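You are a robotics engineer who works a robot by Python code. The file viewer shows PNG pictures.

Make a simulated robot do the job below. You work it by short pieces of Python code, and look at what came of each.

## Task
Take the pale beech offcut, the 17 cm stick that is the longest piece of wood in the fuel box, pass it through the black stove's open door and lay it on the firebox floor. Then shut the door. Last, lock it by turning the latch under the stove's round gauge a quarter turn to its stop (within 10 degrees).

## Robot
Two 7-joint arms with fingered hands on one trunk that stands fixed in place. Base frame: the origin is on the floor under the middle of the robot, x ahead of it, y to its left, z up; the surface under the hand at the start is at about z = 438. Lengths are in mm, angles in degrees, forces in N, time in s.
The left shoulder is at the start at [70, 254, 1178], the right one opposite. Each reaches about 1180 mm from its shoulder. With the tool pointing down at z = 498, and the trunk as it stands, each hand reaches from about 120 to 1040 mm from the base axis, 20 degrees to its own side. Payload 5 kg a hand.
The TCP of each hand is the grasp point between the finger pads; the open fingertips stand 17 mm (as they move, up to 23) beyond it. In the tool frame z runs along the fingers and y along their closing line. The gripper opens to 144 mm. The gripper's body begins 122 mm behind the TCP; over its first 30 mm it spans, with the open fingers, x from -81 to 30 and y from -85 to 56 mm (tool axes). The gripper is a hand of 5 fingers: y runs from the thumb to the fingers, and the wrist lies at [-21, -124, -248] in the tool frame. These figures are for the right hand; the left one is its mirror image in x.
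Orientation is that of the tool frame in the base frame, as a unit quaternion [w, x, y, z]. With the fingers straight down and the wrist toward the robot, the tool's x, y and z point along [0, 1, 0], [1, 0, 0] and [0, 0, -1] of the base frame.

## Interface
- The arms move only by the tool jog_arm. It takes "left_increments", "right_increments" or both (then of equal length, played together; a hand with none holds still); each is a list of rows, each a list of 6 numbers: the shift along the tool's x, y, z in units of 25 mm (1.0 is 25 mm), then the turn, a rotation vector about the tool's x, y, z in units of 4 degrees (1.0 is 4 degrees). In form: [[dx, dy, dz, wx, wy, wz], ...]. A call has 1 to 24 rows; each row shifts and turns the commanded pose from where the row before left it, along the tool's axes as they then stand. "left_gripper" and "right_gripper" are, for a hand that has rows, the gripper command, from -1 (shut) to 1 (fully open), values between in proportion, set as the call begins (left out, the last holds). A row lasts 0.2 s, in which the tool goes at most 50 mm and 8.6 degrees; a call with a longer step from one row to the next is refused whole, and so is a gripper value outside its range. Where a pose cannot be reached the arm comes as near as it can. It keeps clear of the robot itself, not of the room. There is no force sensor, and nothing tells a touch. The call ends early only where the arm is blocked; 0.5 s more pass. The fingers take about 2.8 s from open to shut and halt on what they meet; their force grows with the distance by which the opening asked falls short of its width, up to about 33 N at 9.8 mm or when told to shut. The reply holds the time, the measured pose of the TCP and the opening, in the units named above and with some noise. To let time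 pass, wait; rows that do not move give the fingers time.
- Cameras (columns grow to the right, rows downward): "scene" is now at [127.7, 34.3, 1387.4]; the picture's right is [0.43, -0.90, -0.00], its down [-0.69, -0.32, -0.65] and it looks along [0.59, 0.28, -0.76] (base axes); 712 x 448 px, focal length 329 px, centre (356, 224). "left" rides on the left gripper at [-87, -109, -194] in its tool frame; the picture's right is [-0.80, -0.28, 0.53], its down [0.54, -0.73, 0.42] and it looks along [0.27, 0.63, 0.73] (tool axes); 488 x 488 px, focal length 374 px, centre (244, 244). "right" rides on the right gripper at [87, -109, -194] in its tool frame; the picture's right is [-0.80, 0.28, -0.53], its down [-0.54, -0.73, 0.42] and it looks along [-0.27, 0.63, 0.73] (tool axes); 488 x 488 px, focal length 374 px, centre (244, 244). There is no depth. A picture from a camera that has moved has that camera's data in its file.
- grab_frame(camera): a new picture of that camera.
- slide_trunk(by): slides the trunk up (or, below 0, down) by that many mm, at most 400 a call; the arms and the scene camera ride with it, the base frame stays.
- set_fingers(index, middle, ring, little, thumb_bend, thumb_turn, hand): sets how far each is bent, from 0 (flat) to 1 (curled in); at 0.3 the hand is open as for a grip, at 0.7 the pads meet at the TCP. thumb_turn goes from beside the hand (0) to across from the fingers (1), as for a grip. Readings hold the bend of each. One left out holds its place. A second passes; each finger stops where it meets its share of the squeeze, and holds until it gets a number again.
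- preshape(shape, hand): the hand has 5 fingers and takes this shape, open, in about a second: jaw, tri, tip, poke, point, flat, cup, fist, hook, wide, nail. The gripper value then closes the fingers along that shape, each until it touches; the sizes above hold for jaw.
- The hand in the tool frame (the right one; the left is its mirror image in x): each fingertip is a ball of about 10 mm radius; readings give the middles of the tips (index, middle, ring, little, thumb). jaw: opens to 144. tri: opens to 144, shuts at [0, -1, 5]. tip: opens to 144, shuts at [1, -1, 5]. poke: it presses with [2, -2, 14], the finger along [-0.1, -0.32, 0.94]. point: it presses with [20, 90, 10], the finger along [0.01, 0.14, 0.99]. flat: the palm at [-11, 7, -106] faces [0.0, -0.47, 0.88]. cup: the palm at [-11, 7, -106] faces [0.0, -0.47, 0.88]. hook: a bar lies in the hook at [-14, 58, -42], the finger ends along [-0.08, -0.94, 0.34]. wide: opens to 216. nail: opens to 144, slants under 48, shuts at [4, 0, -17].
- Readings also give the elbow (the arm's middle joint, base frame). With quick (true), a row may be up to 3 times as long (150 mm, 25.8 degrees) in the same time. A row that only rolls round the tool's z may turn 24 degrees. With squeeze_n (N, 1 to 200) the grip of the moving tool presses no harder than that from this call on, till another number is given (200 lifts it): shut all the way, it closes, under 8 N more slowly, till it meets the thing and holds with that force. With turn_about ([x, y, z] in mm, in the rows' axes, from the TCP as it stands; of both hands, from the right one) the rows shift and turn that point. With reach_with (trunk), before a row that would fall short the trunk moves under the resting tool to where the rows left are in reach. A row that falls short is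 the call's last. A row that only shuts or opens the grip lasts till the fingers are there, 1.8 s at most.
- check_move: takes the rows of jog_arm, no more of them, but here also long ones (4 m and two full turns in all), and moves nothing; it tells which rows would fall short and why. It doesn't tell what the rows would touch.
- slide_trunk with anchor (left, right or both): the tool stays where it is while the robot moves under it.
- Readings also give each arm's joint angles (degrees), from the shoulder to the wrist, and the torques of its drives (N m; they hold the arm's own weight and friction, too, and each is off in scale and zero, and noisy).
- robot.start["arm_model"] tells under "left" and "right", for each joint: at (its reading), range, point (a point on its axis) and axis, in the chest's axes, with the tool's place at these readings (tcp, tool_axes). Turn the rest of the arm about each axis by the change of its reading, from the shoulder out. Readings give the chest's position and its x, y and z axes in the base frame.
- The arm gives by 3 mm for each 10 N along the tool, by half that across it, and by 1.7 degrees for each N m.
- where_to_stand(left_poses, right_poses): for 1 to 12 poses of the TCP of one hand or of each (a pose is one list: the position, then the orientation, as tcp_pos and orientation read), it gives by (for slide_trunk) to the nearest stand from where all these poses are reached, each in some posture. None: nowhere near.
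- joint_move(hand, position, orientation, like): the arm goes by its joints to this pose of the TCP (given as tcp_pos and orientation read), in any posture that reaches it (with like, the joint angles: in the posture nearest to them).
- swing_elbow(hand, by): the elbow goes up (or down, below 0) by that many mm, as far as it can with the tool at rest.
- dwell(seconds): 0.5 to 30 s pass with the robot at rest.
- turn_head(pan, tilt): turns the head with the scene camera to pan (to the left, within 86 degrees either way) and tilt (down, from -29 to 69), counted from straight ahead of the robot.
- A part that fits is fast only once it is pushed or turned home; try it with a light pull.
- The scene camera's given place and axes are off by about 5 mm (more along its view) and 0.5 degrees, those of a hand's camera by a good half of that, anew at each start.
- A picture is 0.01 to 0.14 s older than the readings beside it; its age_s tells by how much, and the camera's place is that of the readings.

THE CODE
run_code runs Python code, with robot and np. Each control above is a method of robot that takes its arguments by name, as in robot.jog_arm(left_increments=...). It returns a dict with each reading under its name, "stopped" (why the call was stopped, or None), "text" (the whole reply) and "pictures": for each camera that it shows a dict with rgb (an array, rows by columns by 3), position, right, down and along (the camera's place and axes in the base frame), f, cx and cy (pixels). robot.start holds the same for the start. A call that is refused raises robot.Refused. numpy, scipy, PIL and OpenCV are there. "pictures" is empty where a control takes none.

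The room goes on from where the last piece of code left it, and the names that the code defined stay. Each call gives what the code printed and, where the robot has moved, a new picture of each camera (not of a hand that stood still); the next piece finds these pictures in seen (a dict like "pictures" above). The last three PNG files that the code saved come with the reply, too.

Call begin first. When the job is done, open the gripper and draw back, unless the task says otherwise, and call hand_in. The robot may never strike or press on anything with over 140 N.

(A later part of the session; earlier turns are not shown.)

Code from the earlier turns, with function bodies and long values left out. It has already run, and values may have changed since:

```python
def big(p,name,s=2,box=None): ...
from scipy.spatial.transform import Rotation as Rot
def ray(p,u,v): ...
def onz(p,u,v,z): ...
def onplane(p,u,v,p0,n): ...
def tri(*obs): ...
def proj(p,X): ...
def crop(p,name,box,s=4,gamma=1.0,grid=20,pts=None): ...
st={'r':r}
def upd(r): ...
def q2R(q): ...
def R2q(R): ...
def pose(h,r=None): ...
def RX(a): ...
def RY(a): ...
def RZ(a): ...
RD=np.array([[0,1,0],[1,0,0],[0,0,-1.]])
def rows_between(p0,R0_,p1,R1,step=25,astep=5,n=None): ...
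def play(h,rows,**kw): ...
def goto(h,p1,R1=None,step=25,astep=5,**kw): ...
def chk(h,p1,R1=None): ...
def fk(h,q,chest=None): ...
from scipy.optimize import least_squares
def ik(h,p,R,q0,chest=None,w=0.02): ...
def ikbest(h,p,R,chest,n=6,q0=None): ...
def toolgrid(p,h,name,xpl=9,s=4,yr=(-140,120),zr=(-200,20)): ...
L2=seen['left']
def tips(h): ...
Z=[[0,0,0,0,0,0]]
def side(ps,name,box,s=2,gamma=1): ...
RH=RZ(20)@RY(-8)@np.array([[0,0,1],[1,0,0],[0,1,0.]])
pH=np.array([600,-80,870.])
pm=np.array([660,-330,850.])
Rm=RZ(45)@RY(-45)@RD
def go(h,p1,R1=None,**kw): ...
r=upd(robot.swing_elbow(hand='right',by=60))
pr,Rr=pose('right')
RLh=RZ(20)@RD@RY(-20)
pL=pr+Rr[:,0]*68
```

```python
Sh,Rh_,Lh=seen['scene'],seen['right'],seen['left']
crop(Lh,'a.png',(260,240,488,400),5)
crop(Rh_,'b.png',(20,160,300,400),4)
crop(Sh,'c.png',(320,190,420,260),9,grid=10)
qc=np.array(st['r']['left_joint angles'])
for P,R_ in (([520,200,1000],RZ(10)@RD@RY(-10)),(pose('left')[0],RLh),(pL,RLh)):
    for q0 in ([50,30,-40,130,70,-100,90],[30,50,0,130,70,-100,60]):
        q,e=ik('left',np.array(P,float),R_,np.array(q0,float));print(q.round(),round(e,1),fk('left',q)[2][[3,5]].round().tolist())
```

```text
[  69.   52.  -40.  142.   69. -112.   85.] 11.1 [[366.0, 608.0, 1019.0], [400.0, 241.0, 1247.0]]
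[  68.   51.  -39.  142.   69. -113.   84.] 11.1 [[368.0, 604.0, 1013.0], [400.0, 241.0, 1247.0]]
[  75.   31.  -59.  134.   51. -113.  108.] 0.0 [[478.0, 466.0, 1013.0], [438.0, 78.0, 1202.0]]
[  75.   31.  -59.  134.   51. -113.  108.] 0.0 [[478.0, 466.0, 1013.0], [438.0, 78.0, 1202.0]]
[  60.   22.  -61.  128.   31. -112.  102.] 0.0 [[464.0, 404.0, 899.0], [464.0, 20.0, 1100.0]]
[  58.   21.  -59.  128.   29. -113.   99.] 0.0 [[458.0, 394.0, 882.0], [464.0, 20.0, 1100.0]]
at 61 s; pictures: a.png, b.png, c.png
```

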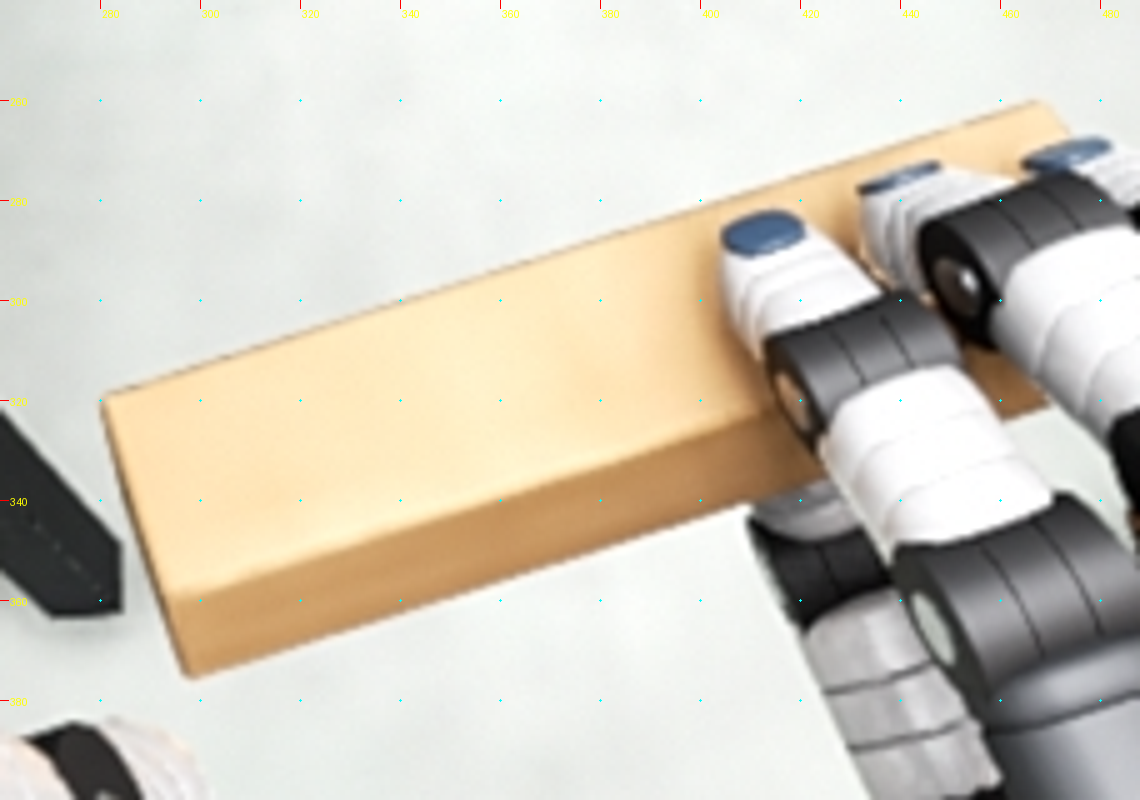

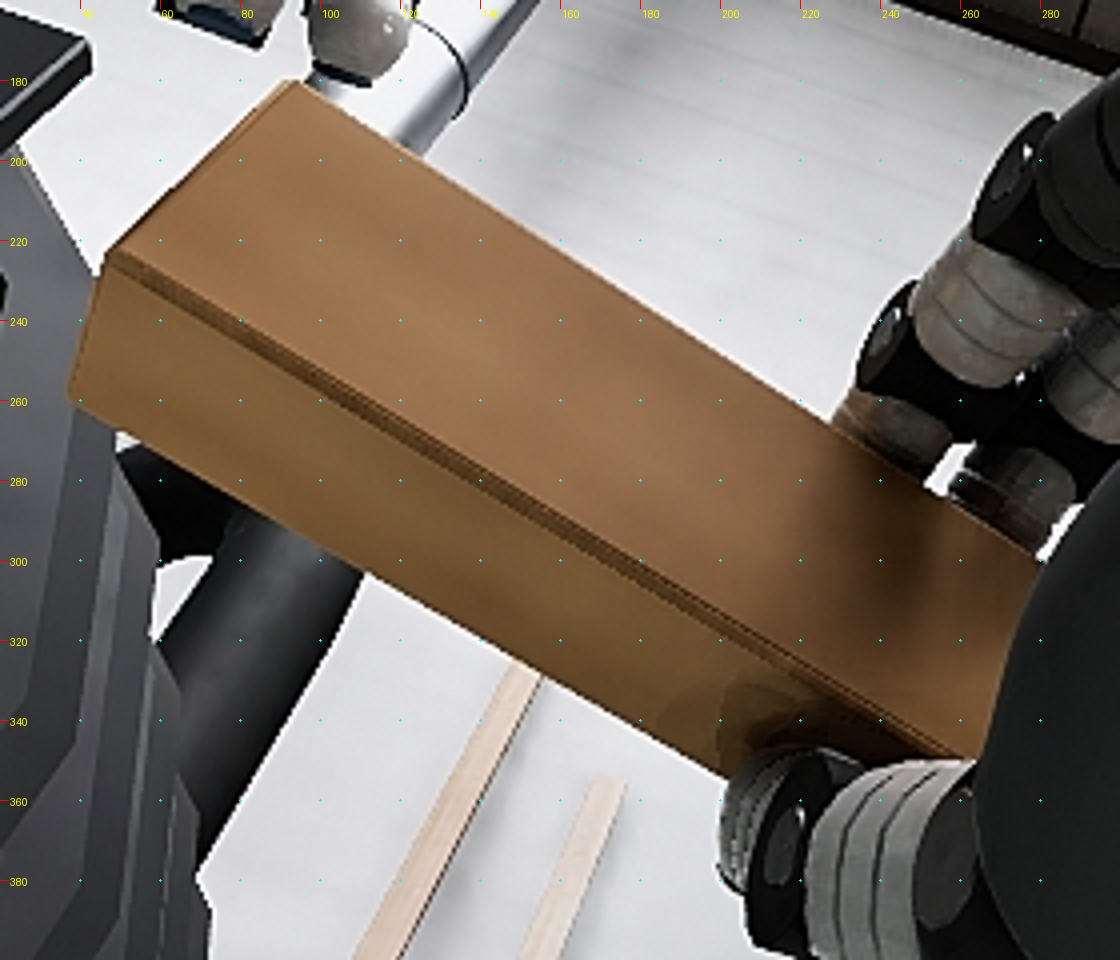

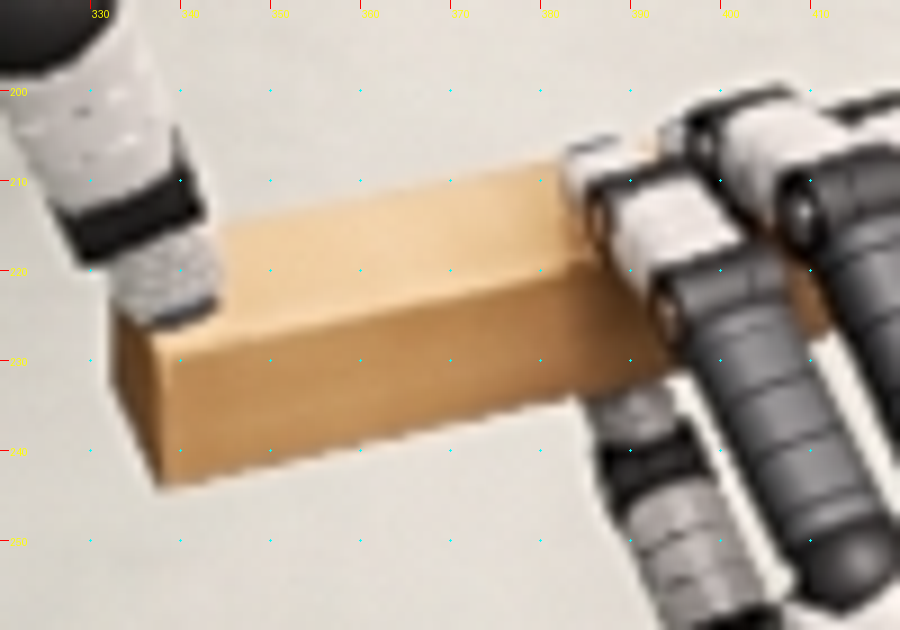

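```python
pr,Rr=pose('right')
def T(x): return (Rr.T@(x-pr)).round(1)
for o in [((Lh,294,359),(Rh_,93,179.5),(Sh,338,229)),((Lh,297.5,376),(Rh_,46,224),(Sh,338,244.5)),((Rh_,36.5,260),(Sh,332.3,233))]:
    x,e=tri(*o);print(x,e,T(x))
def fitbox(cobs,eobs,c0,R0_,dims):
    # cobs: (pic,u,v,(sx,sy,sz)); eobs: (pic,u,v,(sy,sz))
    def mk(x): return c0+x[:3],R0_@Rot.from_rotvec(x[3:6]).as_matrix(),np.array(dims)+x[6:9]
    def f(x):
        c,R,d=mk(x);o=[]
        for p,u,v,s in cobs: o+=list(proj(p,c+R@(np.array(s)*d/2))-[u,v])
        for p,u,v,s in eobs:
            a=proj(p,c+R@(np.array([1,*s])*d/2));b=proj(p,c+R@(np.array([-1,*s])*d/2));n=(b-a)/np.linalg.norm(b-a);o.append(n[0]*(v-a[1])-n[1]*(u-a[0]))
        return np.r_[o,x[6:9]*0.5]
    s=least_squares(f,np.zeros(9));print('res',s.fun.round(1));return mk(s.x)
c,Rs,d=fitbox([(Lh,294,359,(1,1,-1)),(Rh_,93,179.5,(1,1,-1)),(Sh,338,229,(1,1,-1)),(Lh,297.5,376,(1,-1,-1)),(Rh_,46,224,(1,-1,-1)),(Sh,338,244.5,(1,-1,-1)),(Rh_,36.5,260,(1,-1,1)),(Lh,280,319,(1,1,1)),(Lh,468,259.5,(-1,1,1))],
 [(Rh_,228,265.5,(1,-1)),(Rh_,260,349,(-1,-1)),(Rh_,201,355,(-1,1)),(Lh,410,341,(-1,-1)),(Lh,410,322,(1,-1))],pr+Rr[:,0]*35,Rr,(169,42,37))
print(c,Rs.round(3),d);print('in tool',T(c),Rot.from_matrix(Rr.T@Rs).as_rotvec(degrees=True).round(1))
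cS,RS_=Rr.T@(c-pr),Rr.T@Rs
```

```text
[592.8   5.8 901.7] [2.0, 2.5, 0.7] [116.   28.7  -3.1]
[593.1   7.8 859.4] [1.7, 2.7, 1.2] [117.9 -13.3  -8.2]
[626.   19.1 860.3] [1.1, 1.1] [117.2 -17.4  26.3]
res [-4.   1.3  1.9  1.1 -0.9  0.5 -3.   1.8  3.2  0.7 -0.9  0.9  1.2  1.7
 -3.4  1.3  0.5  0.2 -0.1 -1.2  0.1 -0.3 -0.4 -1.   0.2 -0.8]
[633.33341823 -66.8001443  877.07962375] [[-0.289  0.007  0.957]
 [ 0.956 -0.04   0.289]
 [ 0.04   0.999  0.004]] [166.95512718  42.40526275  35.34866995]
in tool [34.   2.3  6.4] [ 7.9 -3.4  2.2]
at 61 s; pictures: none, as the robot has not moved
```

```python
RLg=np.column_stack([Rs[:,0],Rs[:,2],-Rs[:,1]])@RY(-20)
pLg=c+Rs[:,0]*33+Rs[:,1]*8.5
print(pLg,RLg.round(2))
chk('left',pLg,RLg)
go('left',pLg+np.array([-5,15,55]),RLg,step=15,astep=3,left_gripper=-0.05)
```

```text
[623.8487596  -35.58003074 886.90793794] [[-0.27  0.96  0.09]
 [ 0.91  0.29 -0.29]
 [-0.3   0.   -0.95]]
left hand would fall short: row 5, 6, 7, 8, 9, 10, 11, 12 (row 5: joint 1, 2 at its end (1 is at the shoulder); short by 7.0 mm and 0.0 degrees; another posture of the arm reaches the last pose; with reach_with the robot looks for a place from which the rows are in reach)
left fingertips at the last pose, as now bent (base frame): [[673.0, -30.0, 883.0], [667.0, -9.0, 876.0], [662.0, 15.0, 875.0], [656.0, 40.0, 885.0], [575.0, -51.0, 882.0]]
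NOT MOVED left hand would fall short: row 8, 9, 10, 11, 12 (row 8: joint 1, 2 at its end (1 is at the shoulder); short by 7.0 mm and 0.0 degrees; another posture of the arm reaches the last pose; with reach_with the robot looks for a place from which the rows are in reach)
left fingertips at the last pose, as now bent (base frame): [[668.0, -15.0, 938.0], [662.0, 6.0, 931.0], [657.0, 30.0, 930.0], [651.0, 55.0, 940.0], [570.0, -36.0, 937.0]]
Traceback (most recent call last):
  File "code23", line 6, in <module>
    go('left',pLg+np.array([-5,15,55]),RLg,step=15,astep=3,left_gripper=-0.05)
    ~~^^^^^^^^^^^^^^^^^^^^^^^^^^^^^^^^^^^^^^^^^^^^^^^^^^^^^^^^^^^^^^^^^^^^^^^^
  File "code19", line 6, in go
    print('NOT MOVED',c['text']); raise RuntimeError('short')
                                  ^^^^^^^^^^^^^^^^^^^^^^^^^^^
RuntimeError: short
at 61 s; pictures: scene
```

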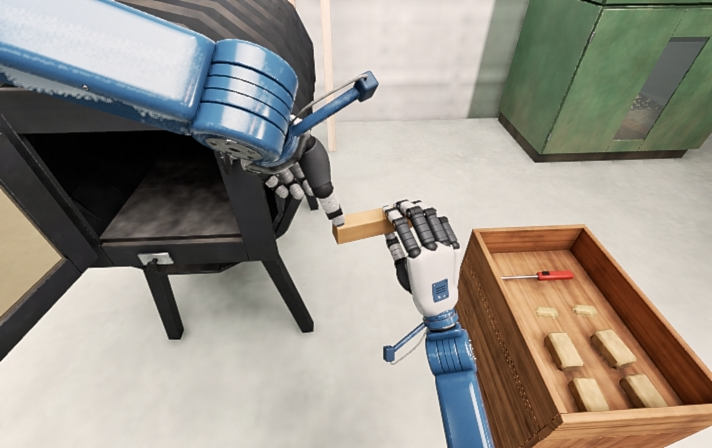

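```python
go('left',[520,250,1020],RZ(10)@RD@RY(-10),step=30,astep=4)
go('left',[500,420,1020],RD,step=30,astep=4)
r=upd(robot.slide_trunk(by=150,anchor='right'))
for k in ['left_tcp_pos','left_joint angles','left_elbow','right_tcp_pos','right_orientation','right_joint angles','right_elbow','right_gripper_width','chest position']: print(k,r[k])
```

```text
left at [ 521.1  250.7 1020.7] err [1.1 0.7 0.7] ang 0.4 q [-35.5, 110.2, 59.8, 143.2, 81.8, -74.8, 87.2] elbow [196.3, 682.0, 1249.8] w 78.7
left at [ 500.7  419.5 1019.1] err [ 0.7 -0.5 -0.9] ang 0.2 q [-27.0, 87.4, 56.4, 138.0, 83.2, -85.7, 45.8] elbow [92.9, 723.1, 1102.5] w 78.7
left_tcp_pos [500.5, 418.5, 1167.8]
left_joint angles [-31.1, 87.6, 60.5, 138.0, 83.4, -85.5, 46.0]
left_elbow [88.8, 724.5, 1250.9]
right_tcp_pos [640.0, -101.2, 873.6]
right_orientation [0.434, 0.376, 0.537, 0.618]
right_joint angles [-12.4, -7.7, 0.9, 97.1, 153.9, -54.5, -153.0]
right_elbow [6.3, -193.0, 793.7]
right_gripper_width 38.4
chest position [3.4, 3.7, 1252.0]
at 68 s; pictures: scene, left
```

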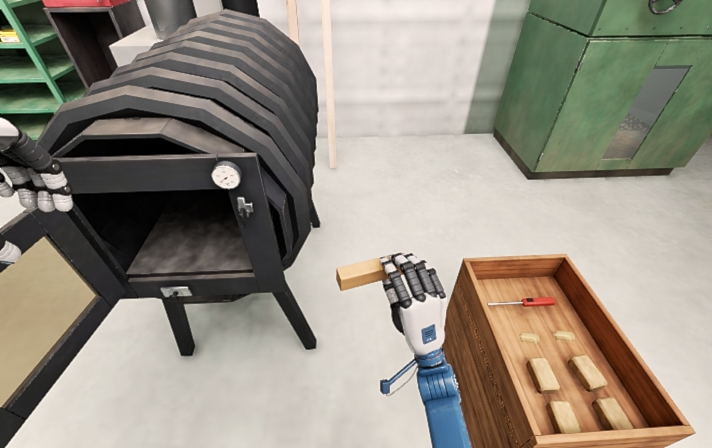

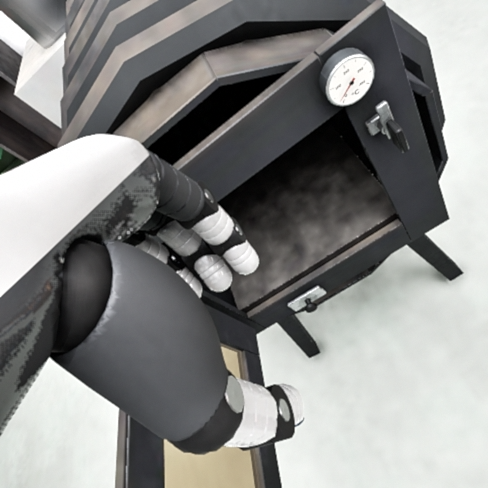

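```python
L3=seen['left'];S4=seen['scene']
qc=np.array(st['r']['left_joint angles'])
Pt=np.array([570,200,1000.]);Rt=RZ(15)@RD@RY(-15)
qt,e=ik('left',Pt,Rt,np.array([40,35,-35,125,45,-100,80.]));print(qt.round(),e)
for s in np.linspace(0,1,9):
    t,R,J=fk('left',qc+(qt-qc)*s);print(round(s,2),t.round(),R[:,2].round(2),J[3].round(),J[5].round())
q,e=ik('left',pLg,RLg,qt);print(q.round(),e,fk('left',q)[2][[3,5]].round())
```

```text
[  37.   48.  -33.  142.   40. -103.   78.] 1.084262322782638
0.0 [ 496.  420. 1170.] [ 0.01  0.   -1.  ] [  89.  726. 1251.] [ 370.  441. 1418.]
0.12 [ 496.  441. 1136.] [-0.   -0.04 -1.  ] [  77.  725. 1211.] [ 372.  457. 1384.]
0.25 [ 500.  446. 1100.] [-0.01 -0.09 -1.  ] [  77.  719. 1168.] [ 377.  463. 1349.]
0.38 [ 507.  435. 1066.] [-0.01 -0.14 -0.99] [  89.  709. 1125.] [ 385.  456. 1315.]
0.5 [ 519.  408. 1036.] [-0.01 -0.19 -0.98] [ 112.  694. 1085.] [ 398.  436. 1285.]
0.62 [ 534.  368. 1014.] [-0.   -0.23 -0.97] [ 146.  675. 1052.] [ 411.  403. 1261.]
0.75 [ 549.  317. 1001.] [ 0.01 -0.25 -0.97] [ 189.  651. 1027.] [ 423.  359. 1245.]
0.88 [562. 260. 996.] [ 0.03 -0.26 -0.97] [ 238.  624. 1013.] [ 430.  307. 1237.]
1.0 [ 571.  200. 1000.] [ 0.06 -0.25 -0.97] [ 290.  594. 1011.] [ 429.  250. 1235.]
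[  40.   21.  -58.  123.   13. -102.   87.] 0.0053745622818363115 [[ 374.  393.  922.]
 [ 476.   20. 1116.]]
at 68 s; pictures: none, as the robot has not moved
```

```python
Pt=np.array([585,150,985.]);Rt=RZ(15)@RD@RY(-15)
qt,e=ik('left',Pt,Rt,np.array([40,35,-35,125,45,-100,80.]));print(qt.round(),e)
r=upd(robot.joint_move(hand='left',position=Pt.tolist(),orientation=R2q(Rt),like=qt.tolist()))
print(r['left_tcp_pos'],r['left_joint angles'],r['left_elbow'])
pr,Rr=pose('right'); c=pr+Rr@cS; Rs=Rr@RS_
RLg=np.column_stack([Rs[:,0],Rs[:,2],-Rs[:,1]])@RY(-20)
pLg=c+Rs[:,0]*33+Rs[:,1]*8.5
chk('left',pLg,RLg)
go('left',pLg+np.array([-5,15,60]),RLg,step=20,astep=3,left_gripper=-0.05)
```

```text
[  40.   41.  -40.  139.   34. -106.   80.] 0.0021812768289636315
[585.0, 151.2, 986.3] [47.6, 47.2, -48.3, 140.2, 38.1, -101.3, 87.1] [339.7, 580.4, 1044.1]
every row is in reach
left fingertips at the last pose, as now bent (base frame): [[675.0, -33.0, 883.0], [669.0, -12.0, 876.0], [664.0, 12.0, 874.0], [659.0, 37.0, 885.0], [577.0, -53.0, 882.0]]
left at [621.3 -24.8 946.9] err [ 0.5 -3.7  0.2] ang 0.5 q [51.1, 24.6, -61.3, 127.6, 23.4, -105.8, 93.8] elbow [420.9, 418.8, 991.5] w 68.7
at 77 s; pictures: scene, left
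```

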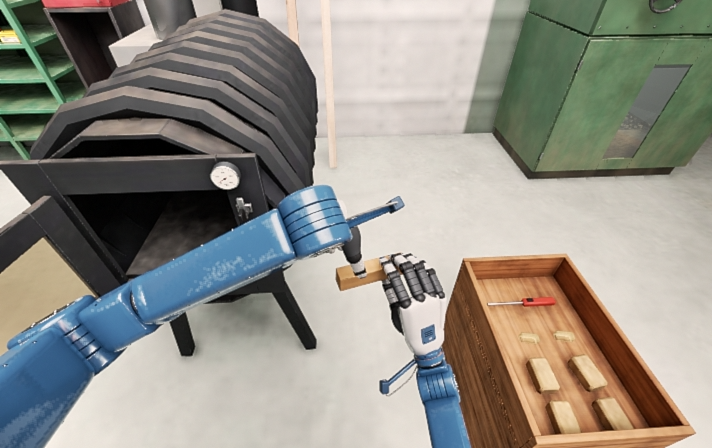

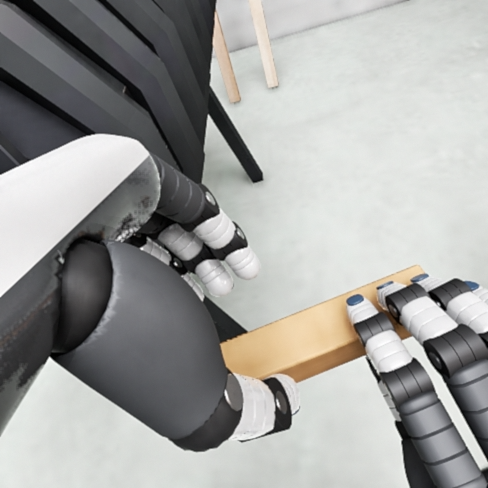

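```python
def boxpts(c,Rs,d): return [c+Rs@(np.array([a,b,e])*d/2) for a in(-1,1) for b in(-1,1) for e in(-1,1)]
go('left',pLg+np.array([0,3,30]),RLg,step=10,astep=3)
go('left',pLg,RLg,step=8,astep=3)
pr,Rr=pose('right'); c=pr+Rr@cS; Rs=Rr@RS_
print(((tips('left')-c)@Rs).round(1)); print(((tips('right')-c)@Rs).round(1))
pl=robot.grab_frame(camera='left')['pictures']['left'];prr=robot.grab_frame(camera='right')['pictures']['right']
crop(pl,'a.png',(100,120,488,488),2.5,grid=0,pts=boxpts(c,Rs,d))
crop(prr,'b.png',(0,80,380,440),2.5,grid=0,pts=boxpts(c,Rs,d))
```

```text
left at [624.9 -32.8 914.8] err [-0.9  0.3 -1.9] ang 0.4 q [49.6, 24.5, -63.5, 125.4, 20.8, -103.1, 94.8] elbow [415.3, 418.4, 982.9] w 68.7
left at [625.3 -34.1 887.6] err [-0.5  2.   0.9] ang 0.4 q [47.7, 24.7, -65.3, 124.2, 17.7, -100.8, 94.8] elbow [402.4, 420.8, 967.4] w 68.7
[[ 25.1   6.3  46.3]
 [ 48.3  -1.7  45.3]
 [ 72.2  -4.8  45.5]
 [ 98.2   5.5  48.7]
 [ 32.5   4.6 -43.6]]
[[-24.1  28.5  -3.6]
 [-48.1  29.3  -2.1]
 [-72.1  28.7  -6.2]
 [-94.5  26.8 -21. ]
 [-34.4 -28.9   3.7]]
at 80 s; pictures: scene, left, a.png, b.png
```

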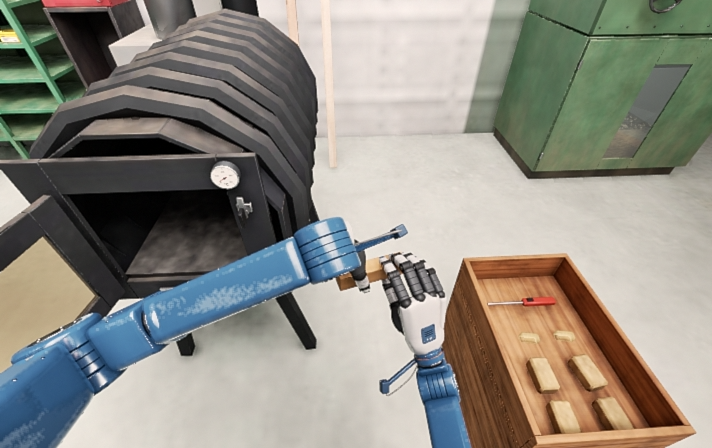

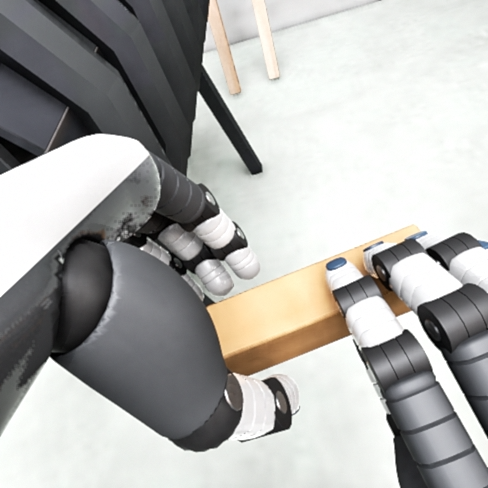

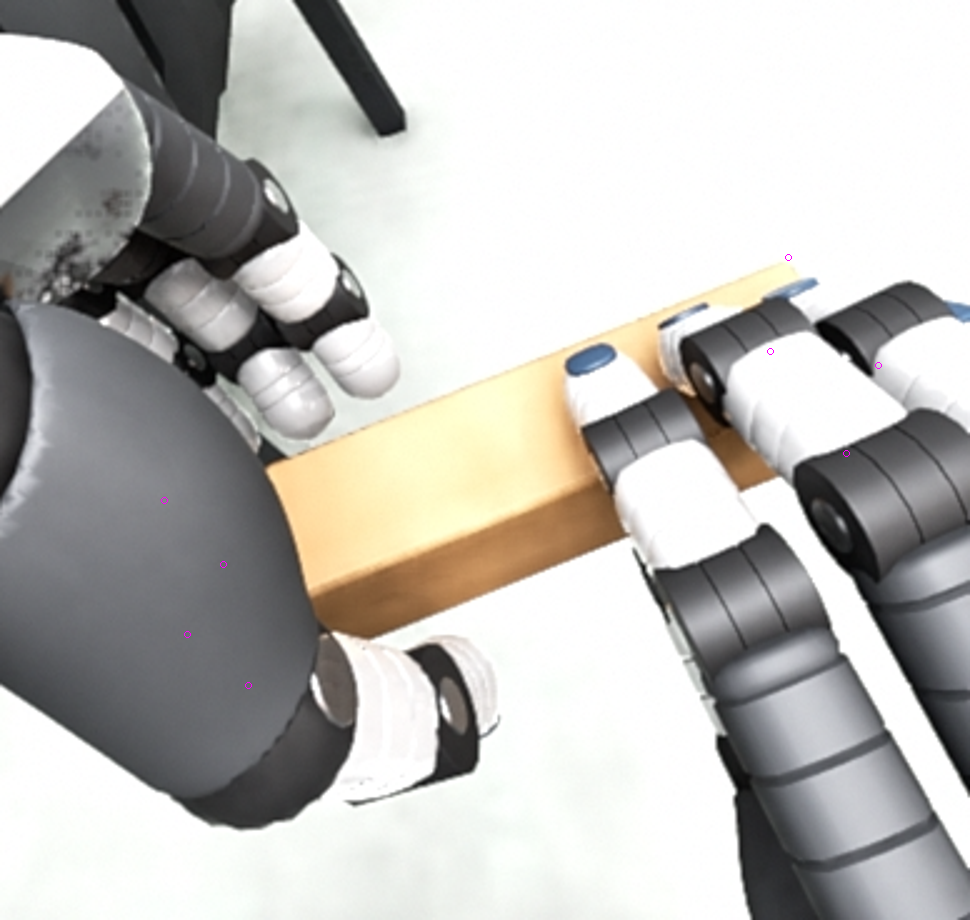

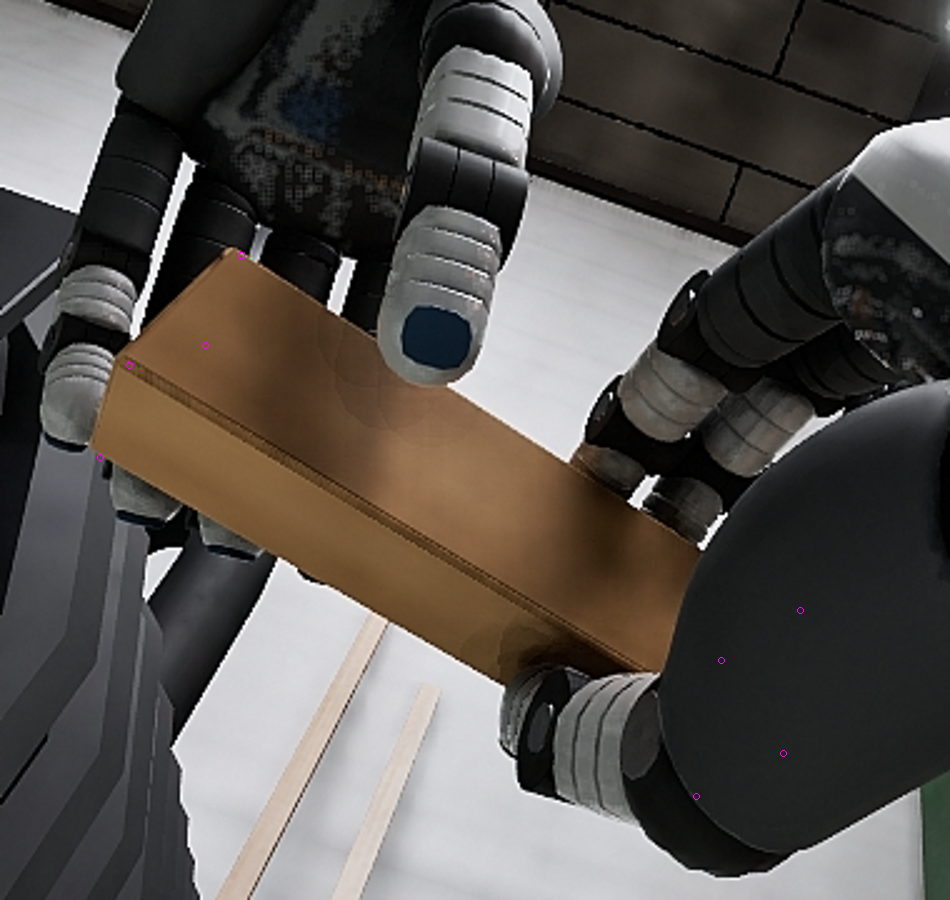

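```python
r=upd(robot.jog_arm(left_increments=[[0,0,0.05,0,0,0]]+Z,left_gripper=-0.38)); print(r['left_gripper_width'])
r=upd(robot.jog_arm(left_increments=Z*4,left_gripper=-1,squeeze_n=25))
print(r['left_gripper_width'],r['left_bend'],r['right_gripper_width'],r['left_tcp_pos'],r['right_tcp_pos'])
print(((tips('left')-c)@Rs).round(1))
prr=robot.grab_frame(camera='right')['pictures']['right']
crop(prr,'b.png',(0,80,380,440),2.5,grid=0,pts=boxpts(c,Rs,d))
```

```text
47.5
31.2 [0.63, 0.63, 0.64, 0.66, 0.59, 1.0] 38.1 [627.0, -34.4, 886.0] [640.1, -101.2, 874.6]
[[ 25.2   5.1  25. ]
 [ 46.3  -2.9  25.2]
 [ 70.8  -6.3  24.9]
 [ 97.1   3.3  23.8]
 [ 32.3   3.5 -25.6]]
at 83 s; pictures: scene, left, b.png
```

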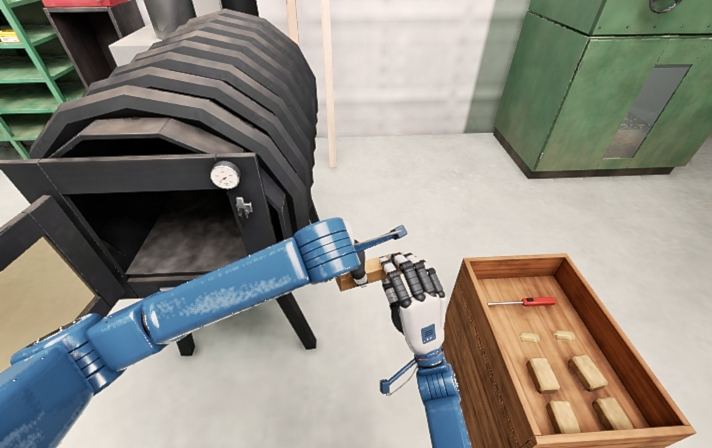

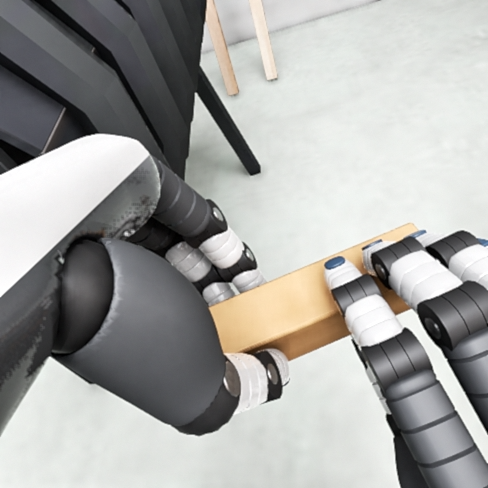

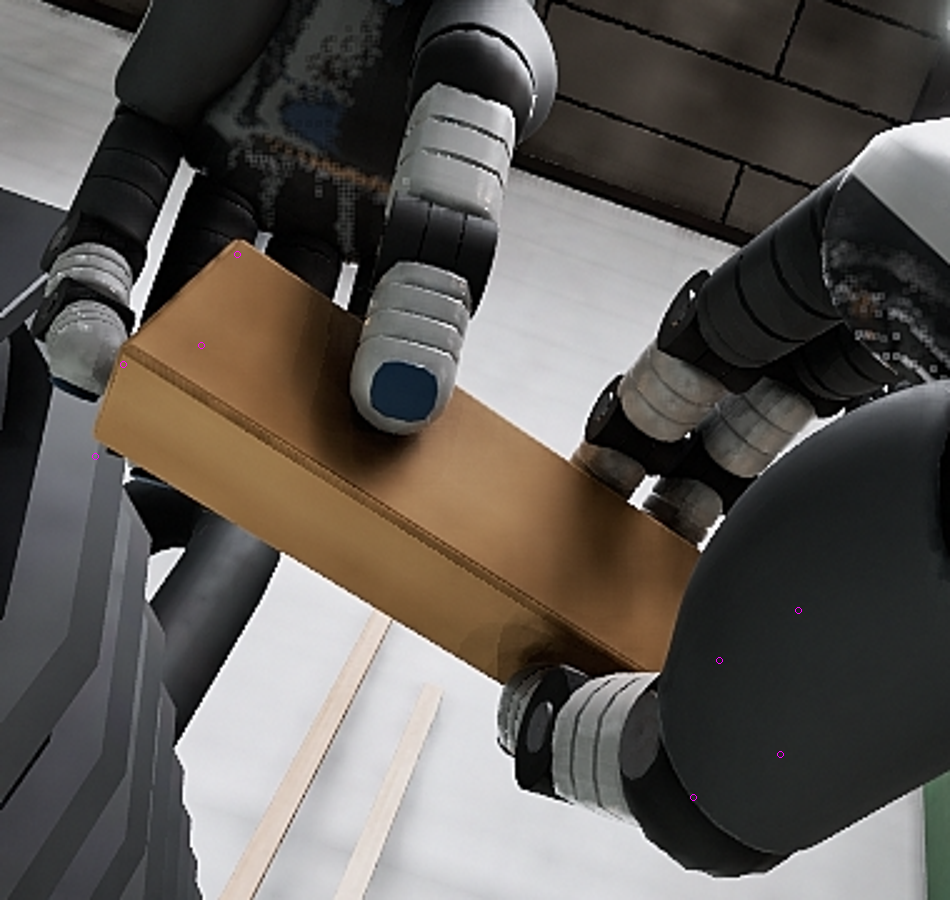

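```python
r=upd(robot.jog_arm(right_increments=Z*2,right_gripper=-0.15))
r=upd(robot.dwell(seconds=1))
print(r['left_gripper_width'],r['left_bend'],r['right_gripper_width'],r['left_tcp_pos'],r['right_tcp_pos'])
pl=robot.grab_frame(camera='left')['pictures']['left'];prr=robot.grab_frame(camera='right')['pictures']['right']
crop(pl,'a.png',(100,120,488,488),2.5,grid=0,pts=boxpts(c,Rs,d))
crop(prr,'b.png',(0,80,380,440),2.5,grid=0,pts=boxpts(c,Rs,d))
```

```text
30.8 [0.63, 0.63, 0.64, 0.66, 0.59, 1.0] 61.3 [627.0, -34.9, 885.7] [640.1, -101.3, 873.9]
at 86 s; pictures: scene, right, a.png, b.png
```

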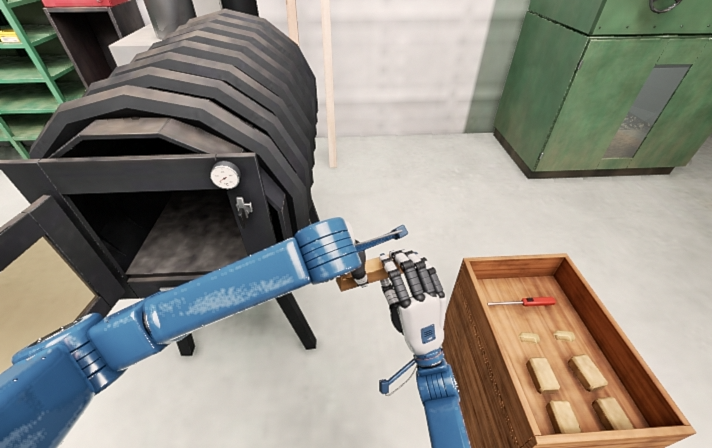

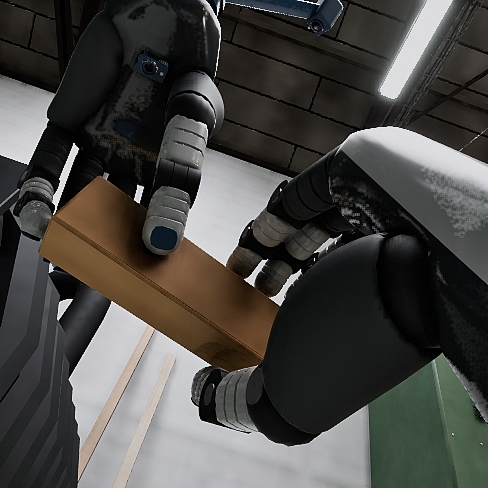

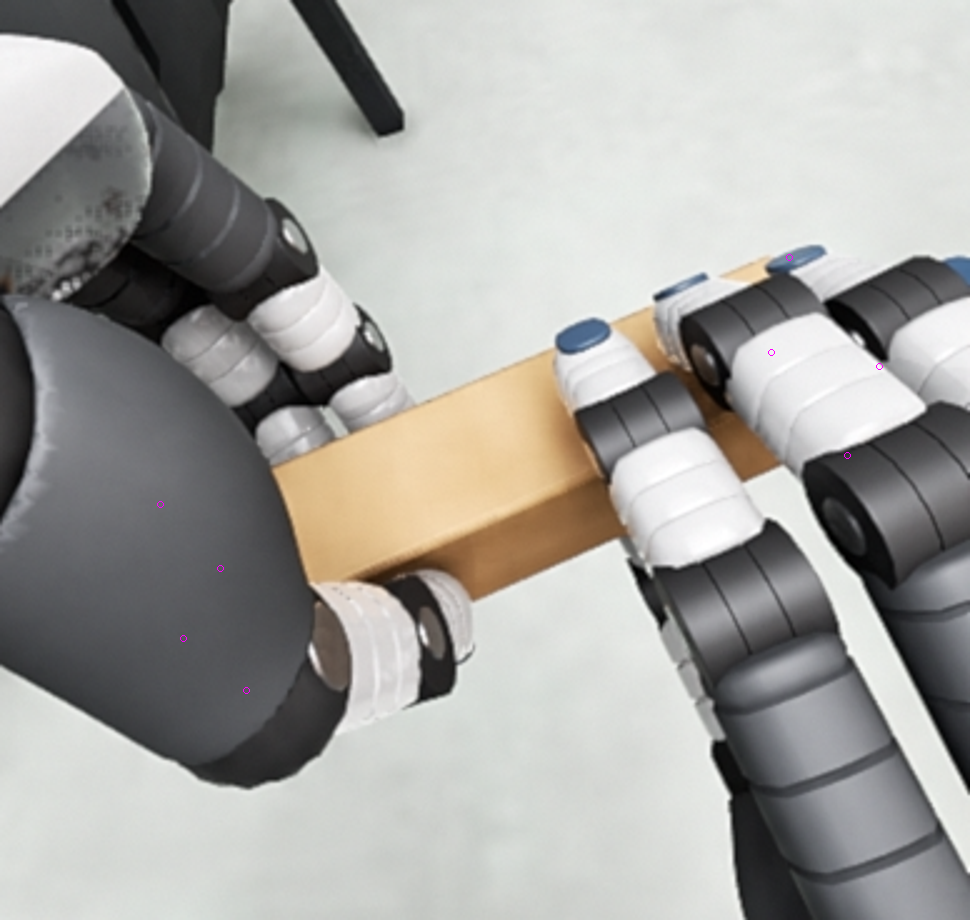

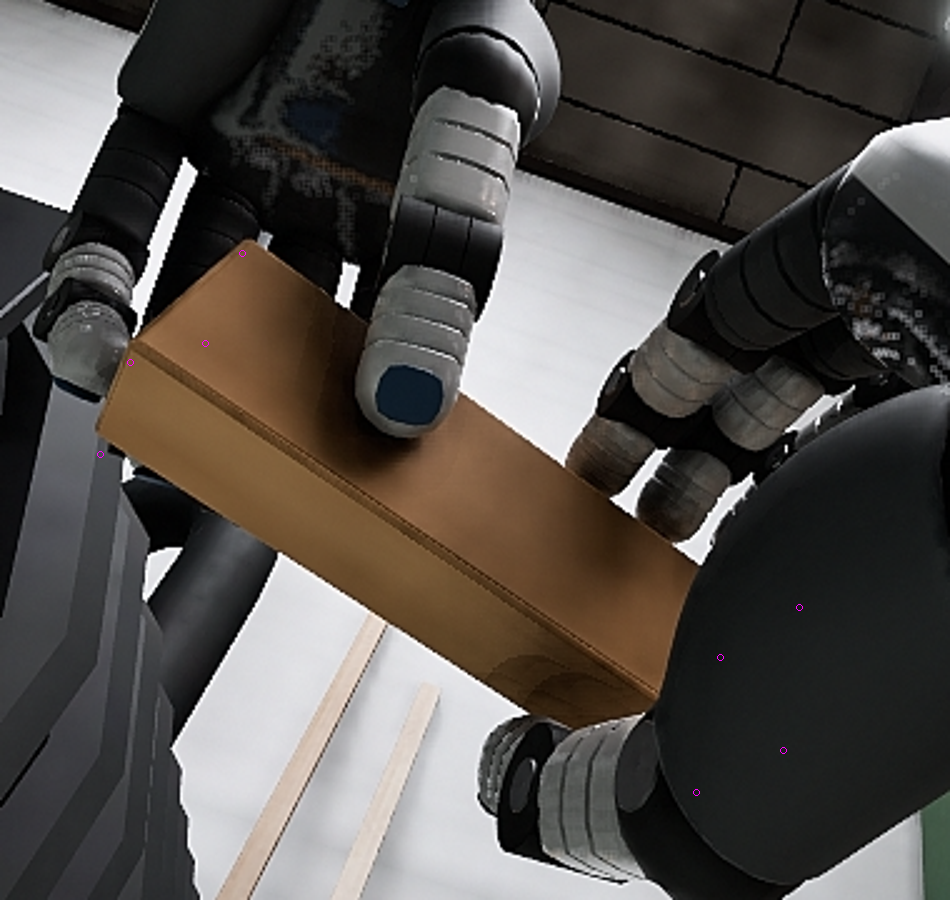

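```python
r=upd(robot.jog_arm(right_increments=Z,right_gripper=0.3))
pr,Rr=pose('right')
go('right',pr-Rs[:,0]*100+np.array([0,0,-5]),Rr,step=15)
pl=robot.grab_frame(camera='left')['pictures']['left'];prr=robot.grab_frame(camera='right')['pictures']['right'];ps=robot.grab_frame(camera='scene')['pictures']['scene']
crop(pl,'a.png',(190,200,488,420),4,pts=boxpts(c,Rs,d))
crop(prr,'b.png',(0,100,260,360),4,gamma=0.7,pts=boxpts(c,Rs,d))
crop(ps,'c.png',(320,230,440,310),8,grid=10,pts=boxpts(c,Rs,d))
```

```text
right at [ 667.3 -197.5  866.3] err [-1.5 -0.5  1.4] ang 0.2 q [-8.7, -1.0, 6.1, 93.3, 157.8, -56.0, -147.9] elbow [34.8, -246.3, 787.4] w 92.6
at 89 s; pictures: scene, right, a.png, b.png, c.png
```

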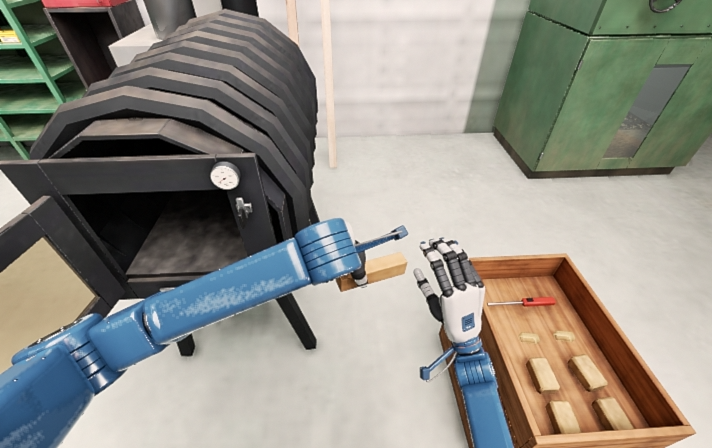

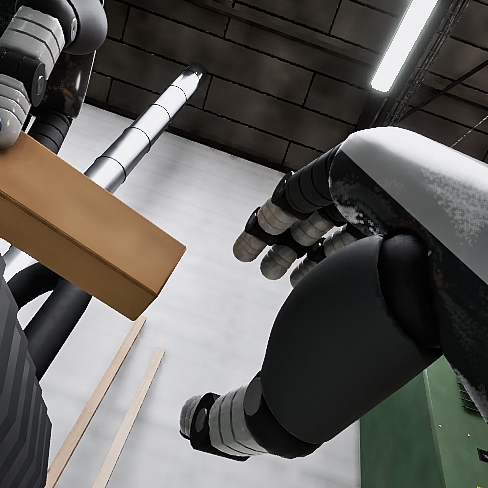

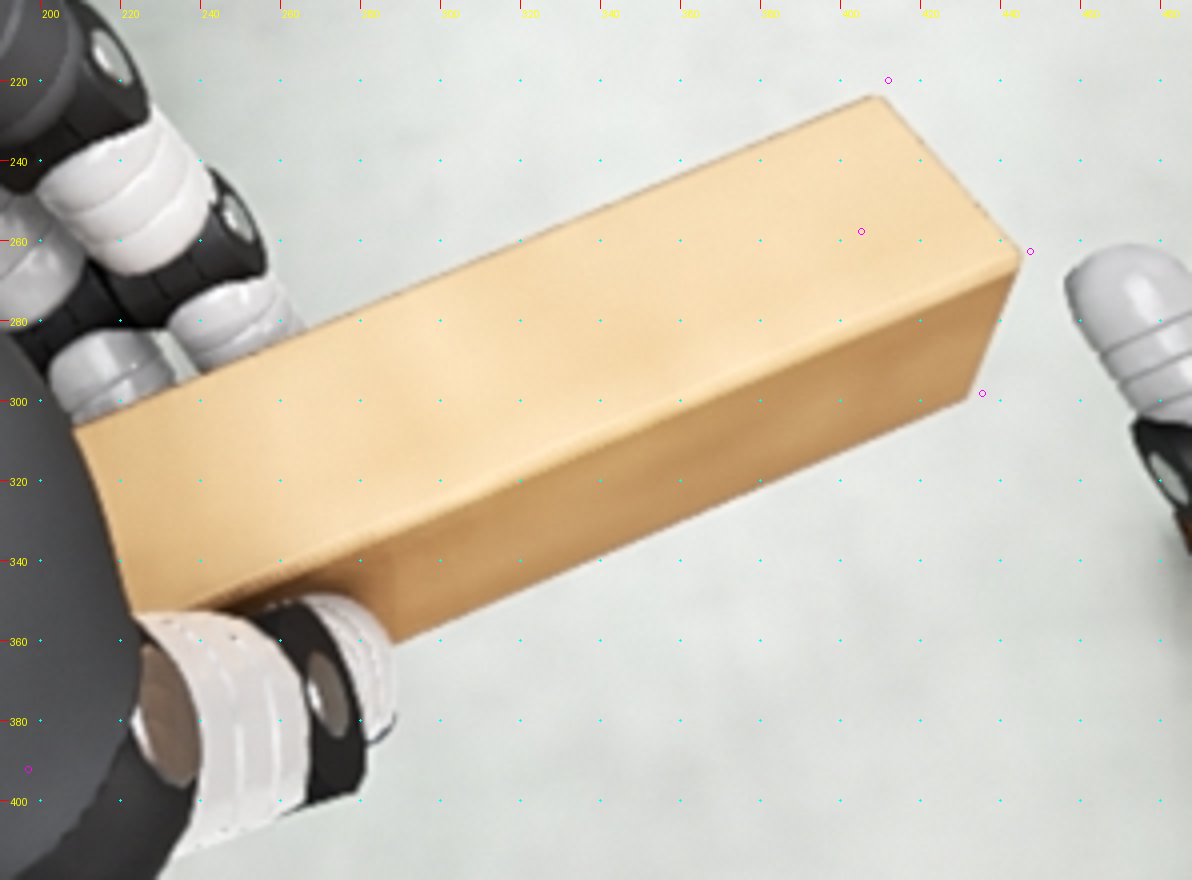

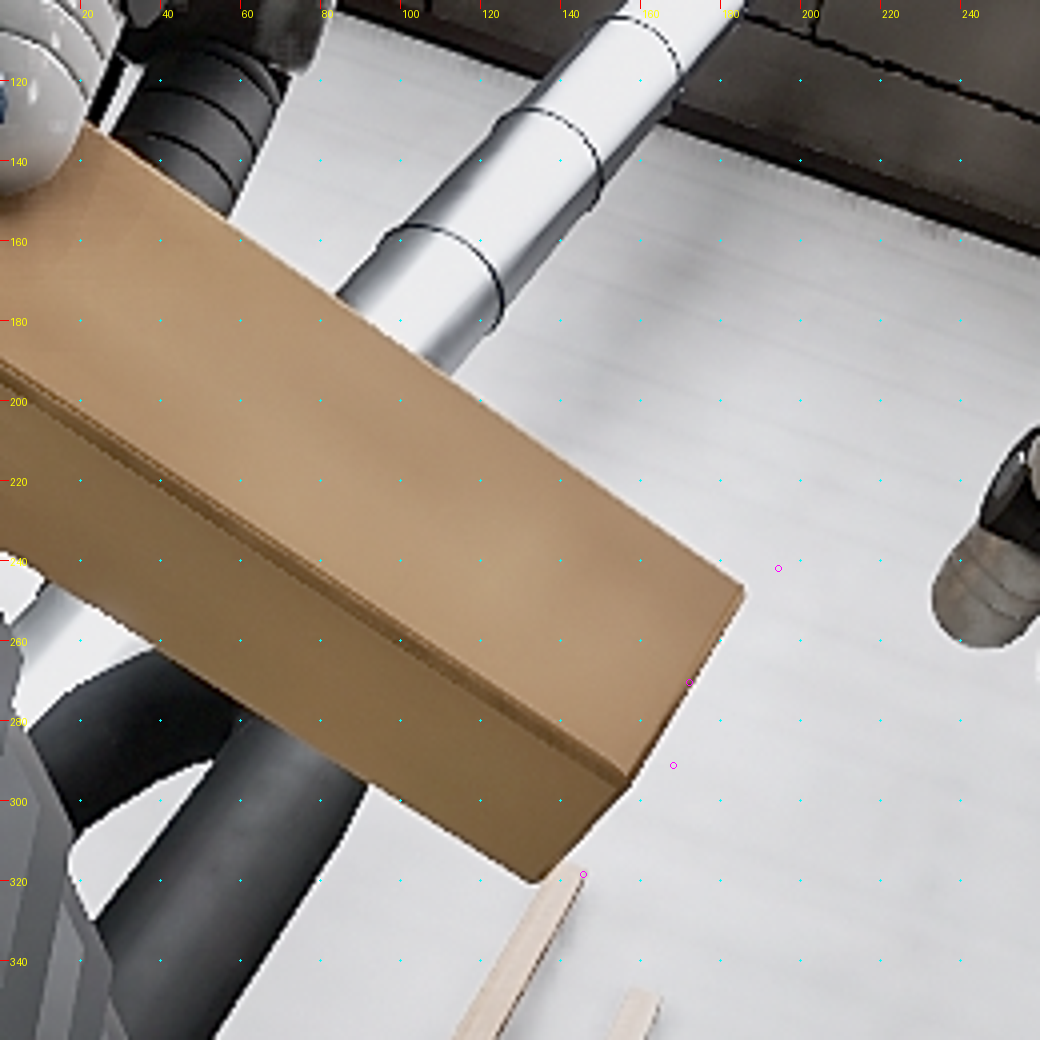

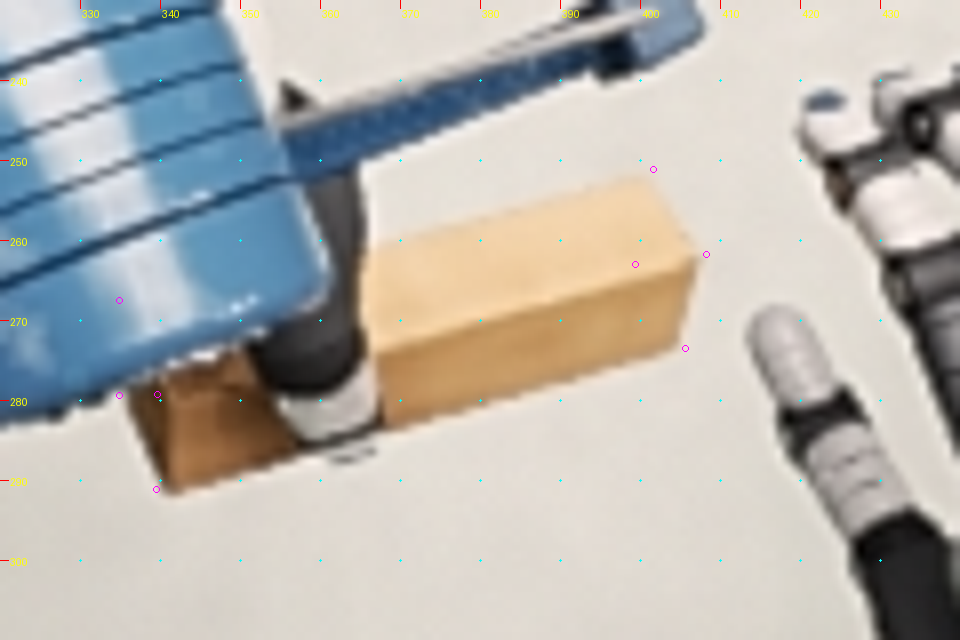

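```python
c2,Rs2,d2=fitbox([(pl,409.5,223,(-1,1,1)),(pl,446,264.5,(-1,1,-1)),(pl,432,299.5,(-1,-1,-1)),(prr,186.5,247,(-1,1,-1)),(prr,157,296.5,(-1,-1,-1)),(prr,133.5,321.5,(-1,-1,1)),(ps,341,292,(1,-1,-1)),(ps,407,262.5,(-1,1,-1))],
 [(pl,209,307,(1,1)),(pl,289,360.5,(-1,-1)),(prr,22,131,(1,-1)),(prr,0,193,(-1,-1)),(prr,0,237,(-1,1))],c,Rs,(167,42,35.5))
plft,Rl=pose('left');cL,RsL=Rl.T@(c2-plft),Rl.T@Rs2
print(c2,Rs2.round(3),d2,cL)
crop(S4,'a.png',(110,200,290,320),6,gamma=0.6,grid=10)
crop(L3,'b.png',(220,150,440,350),5,gamma=0.6)
crop(L2,'c.png',(100,0,440,250),3.5,gamma=0.6)
```

```text
res [-2.4  1.2 -3.1  1.  -2.8  1.   3.1  0.2  2.6  1.2  2.9  1.  -1.   0.6
  0.3  0.1  0.5  0.3  1.1 -0.2  0.3 -0.9  0.4 -0.4]
[632.14677409 -66.5498951  875.8707163 ] [[-0.324  0.005  0.946]
 [ 0.943 -0.073  0.324]
 [ 0.071  0.997  0.019]] [165.10467342  42.88019588  34.71218877] [-26.93533319  -4.35256078  18.92499525]
at 89 s; pictures: a.png, b.png, c.png
```

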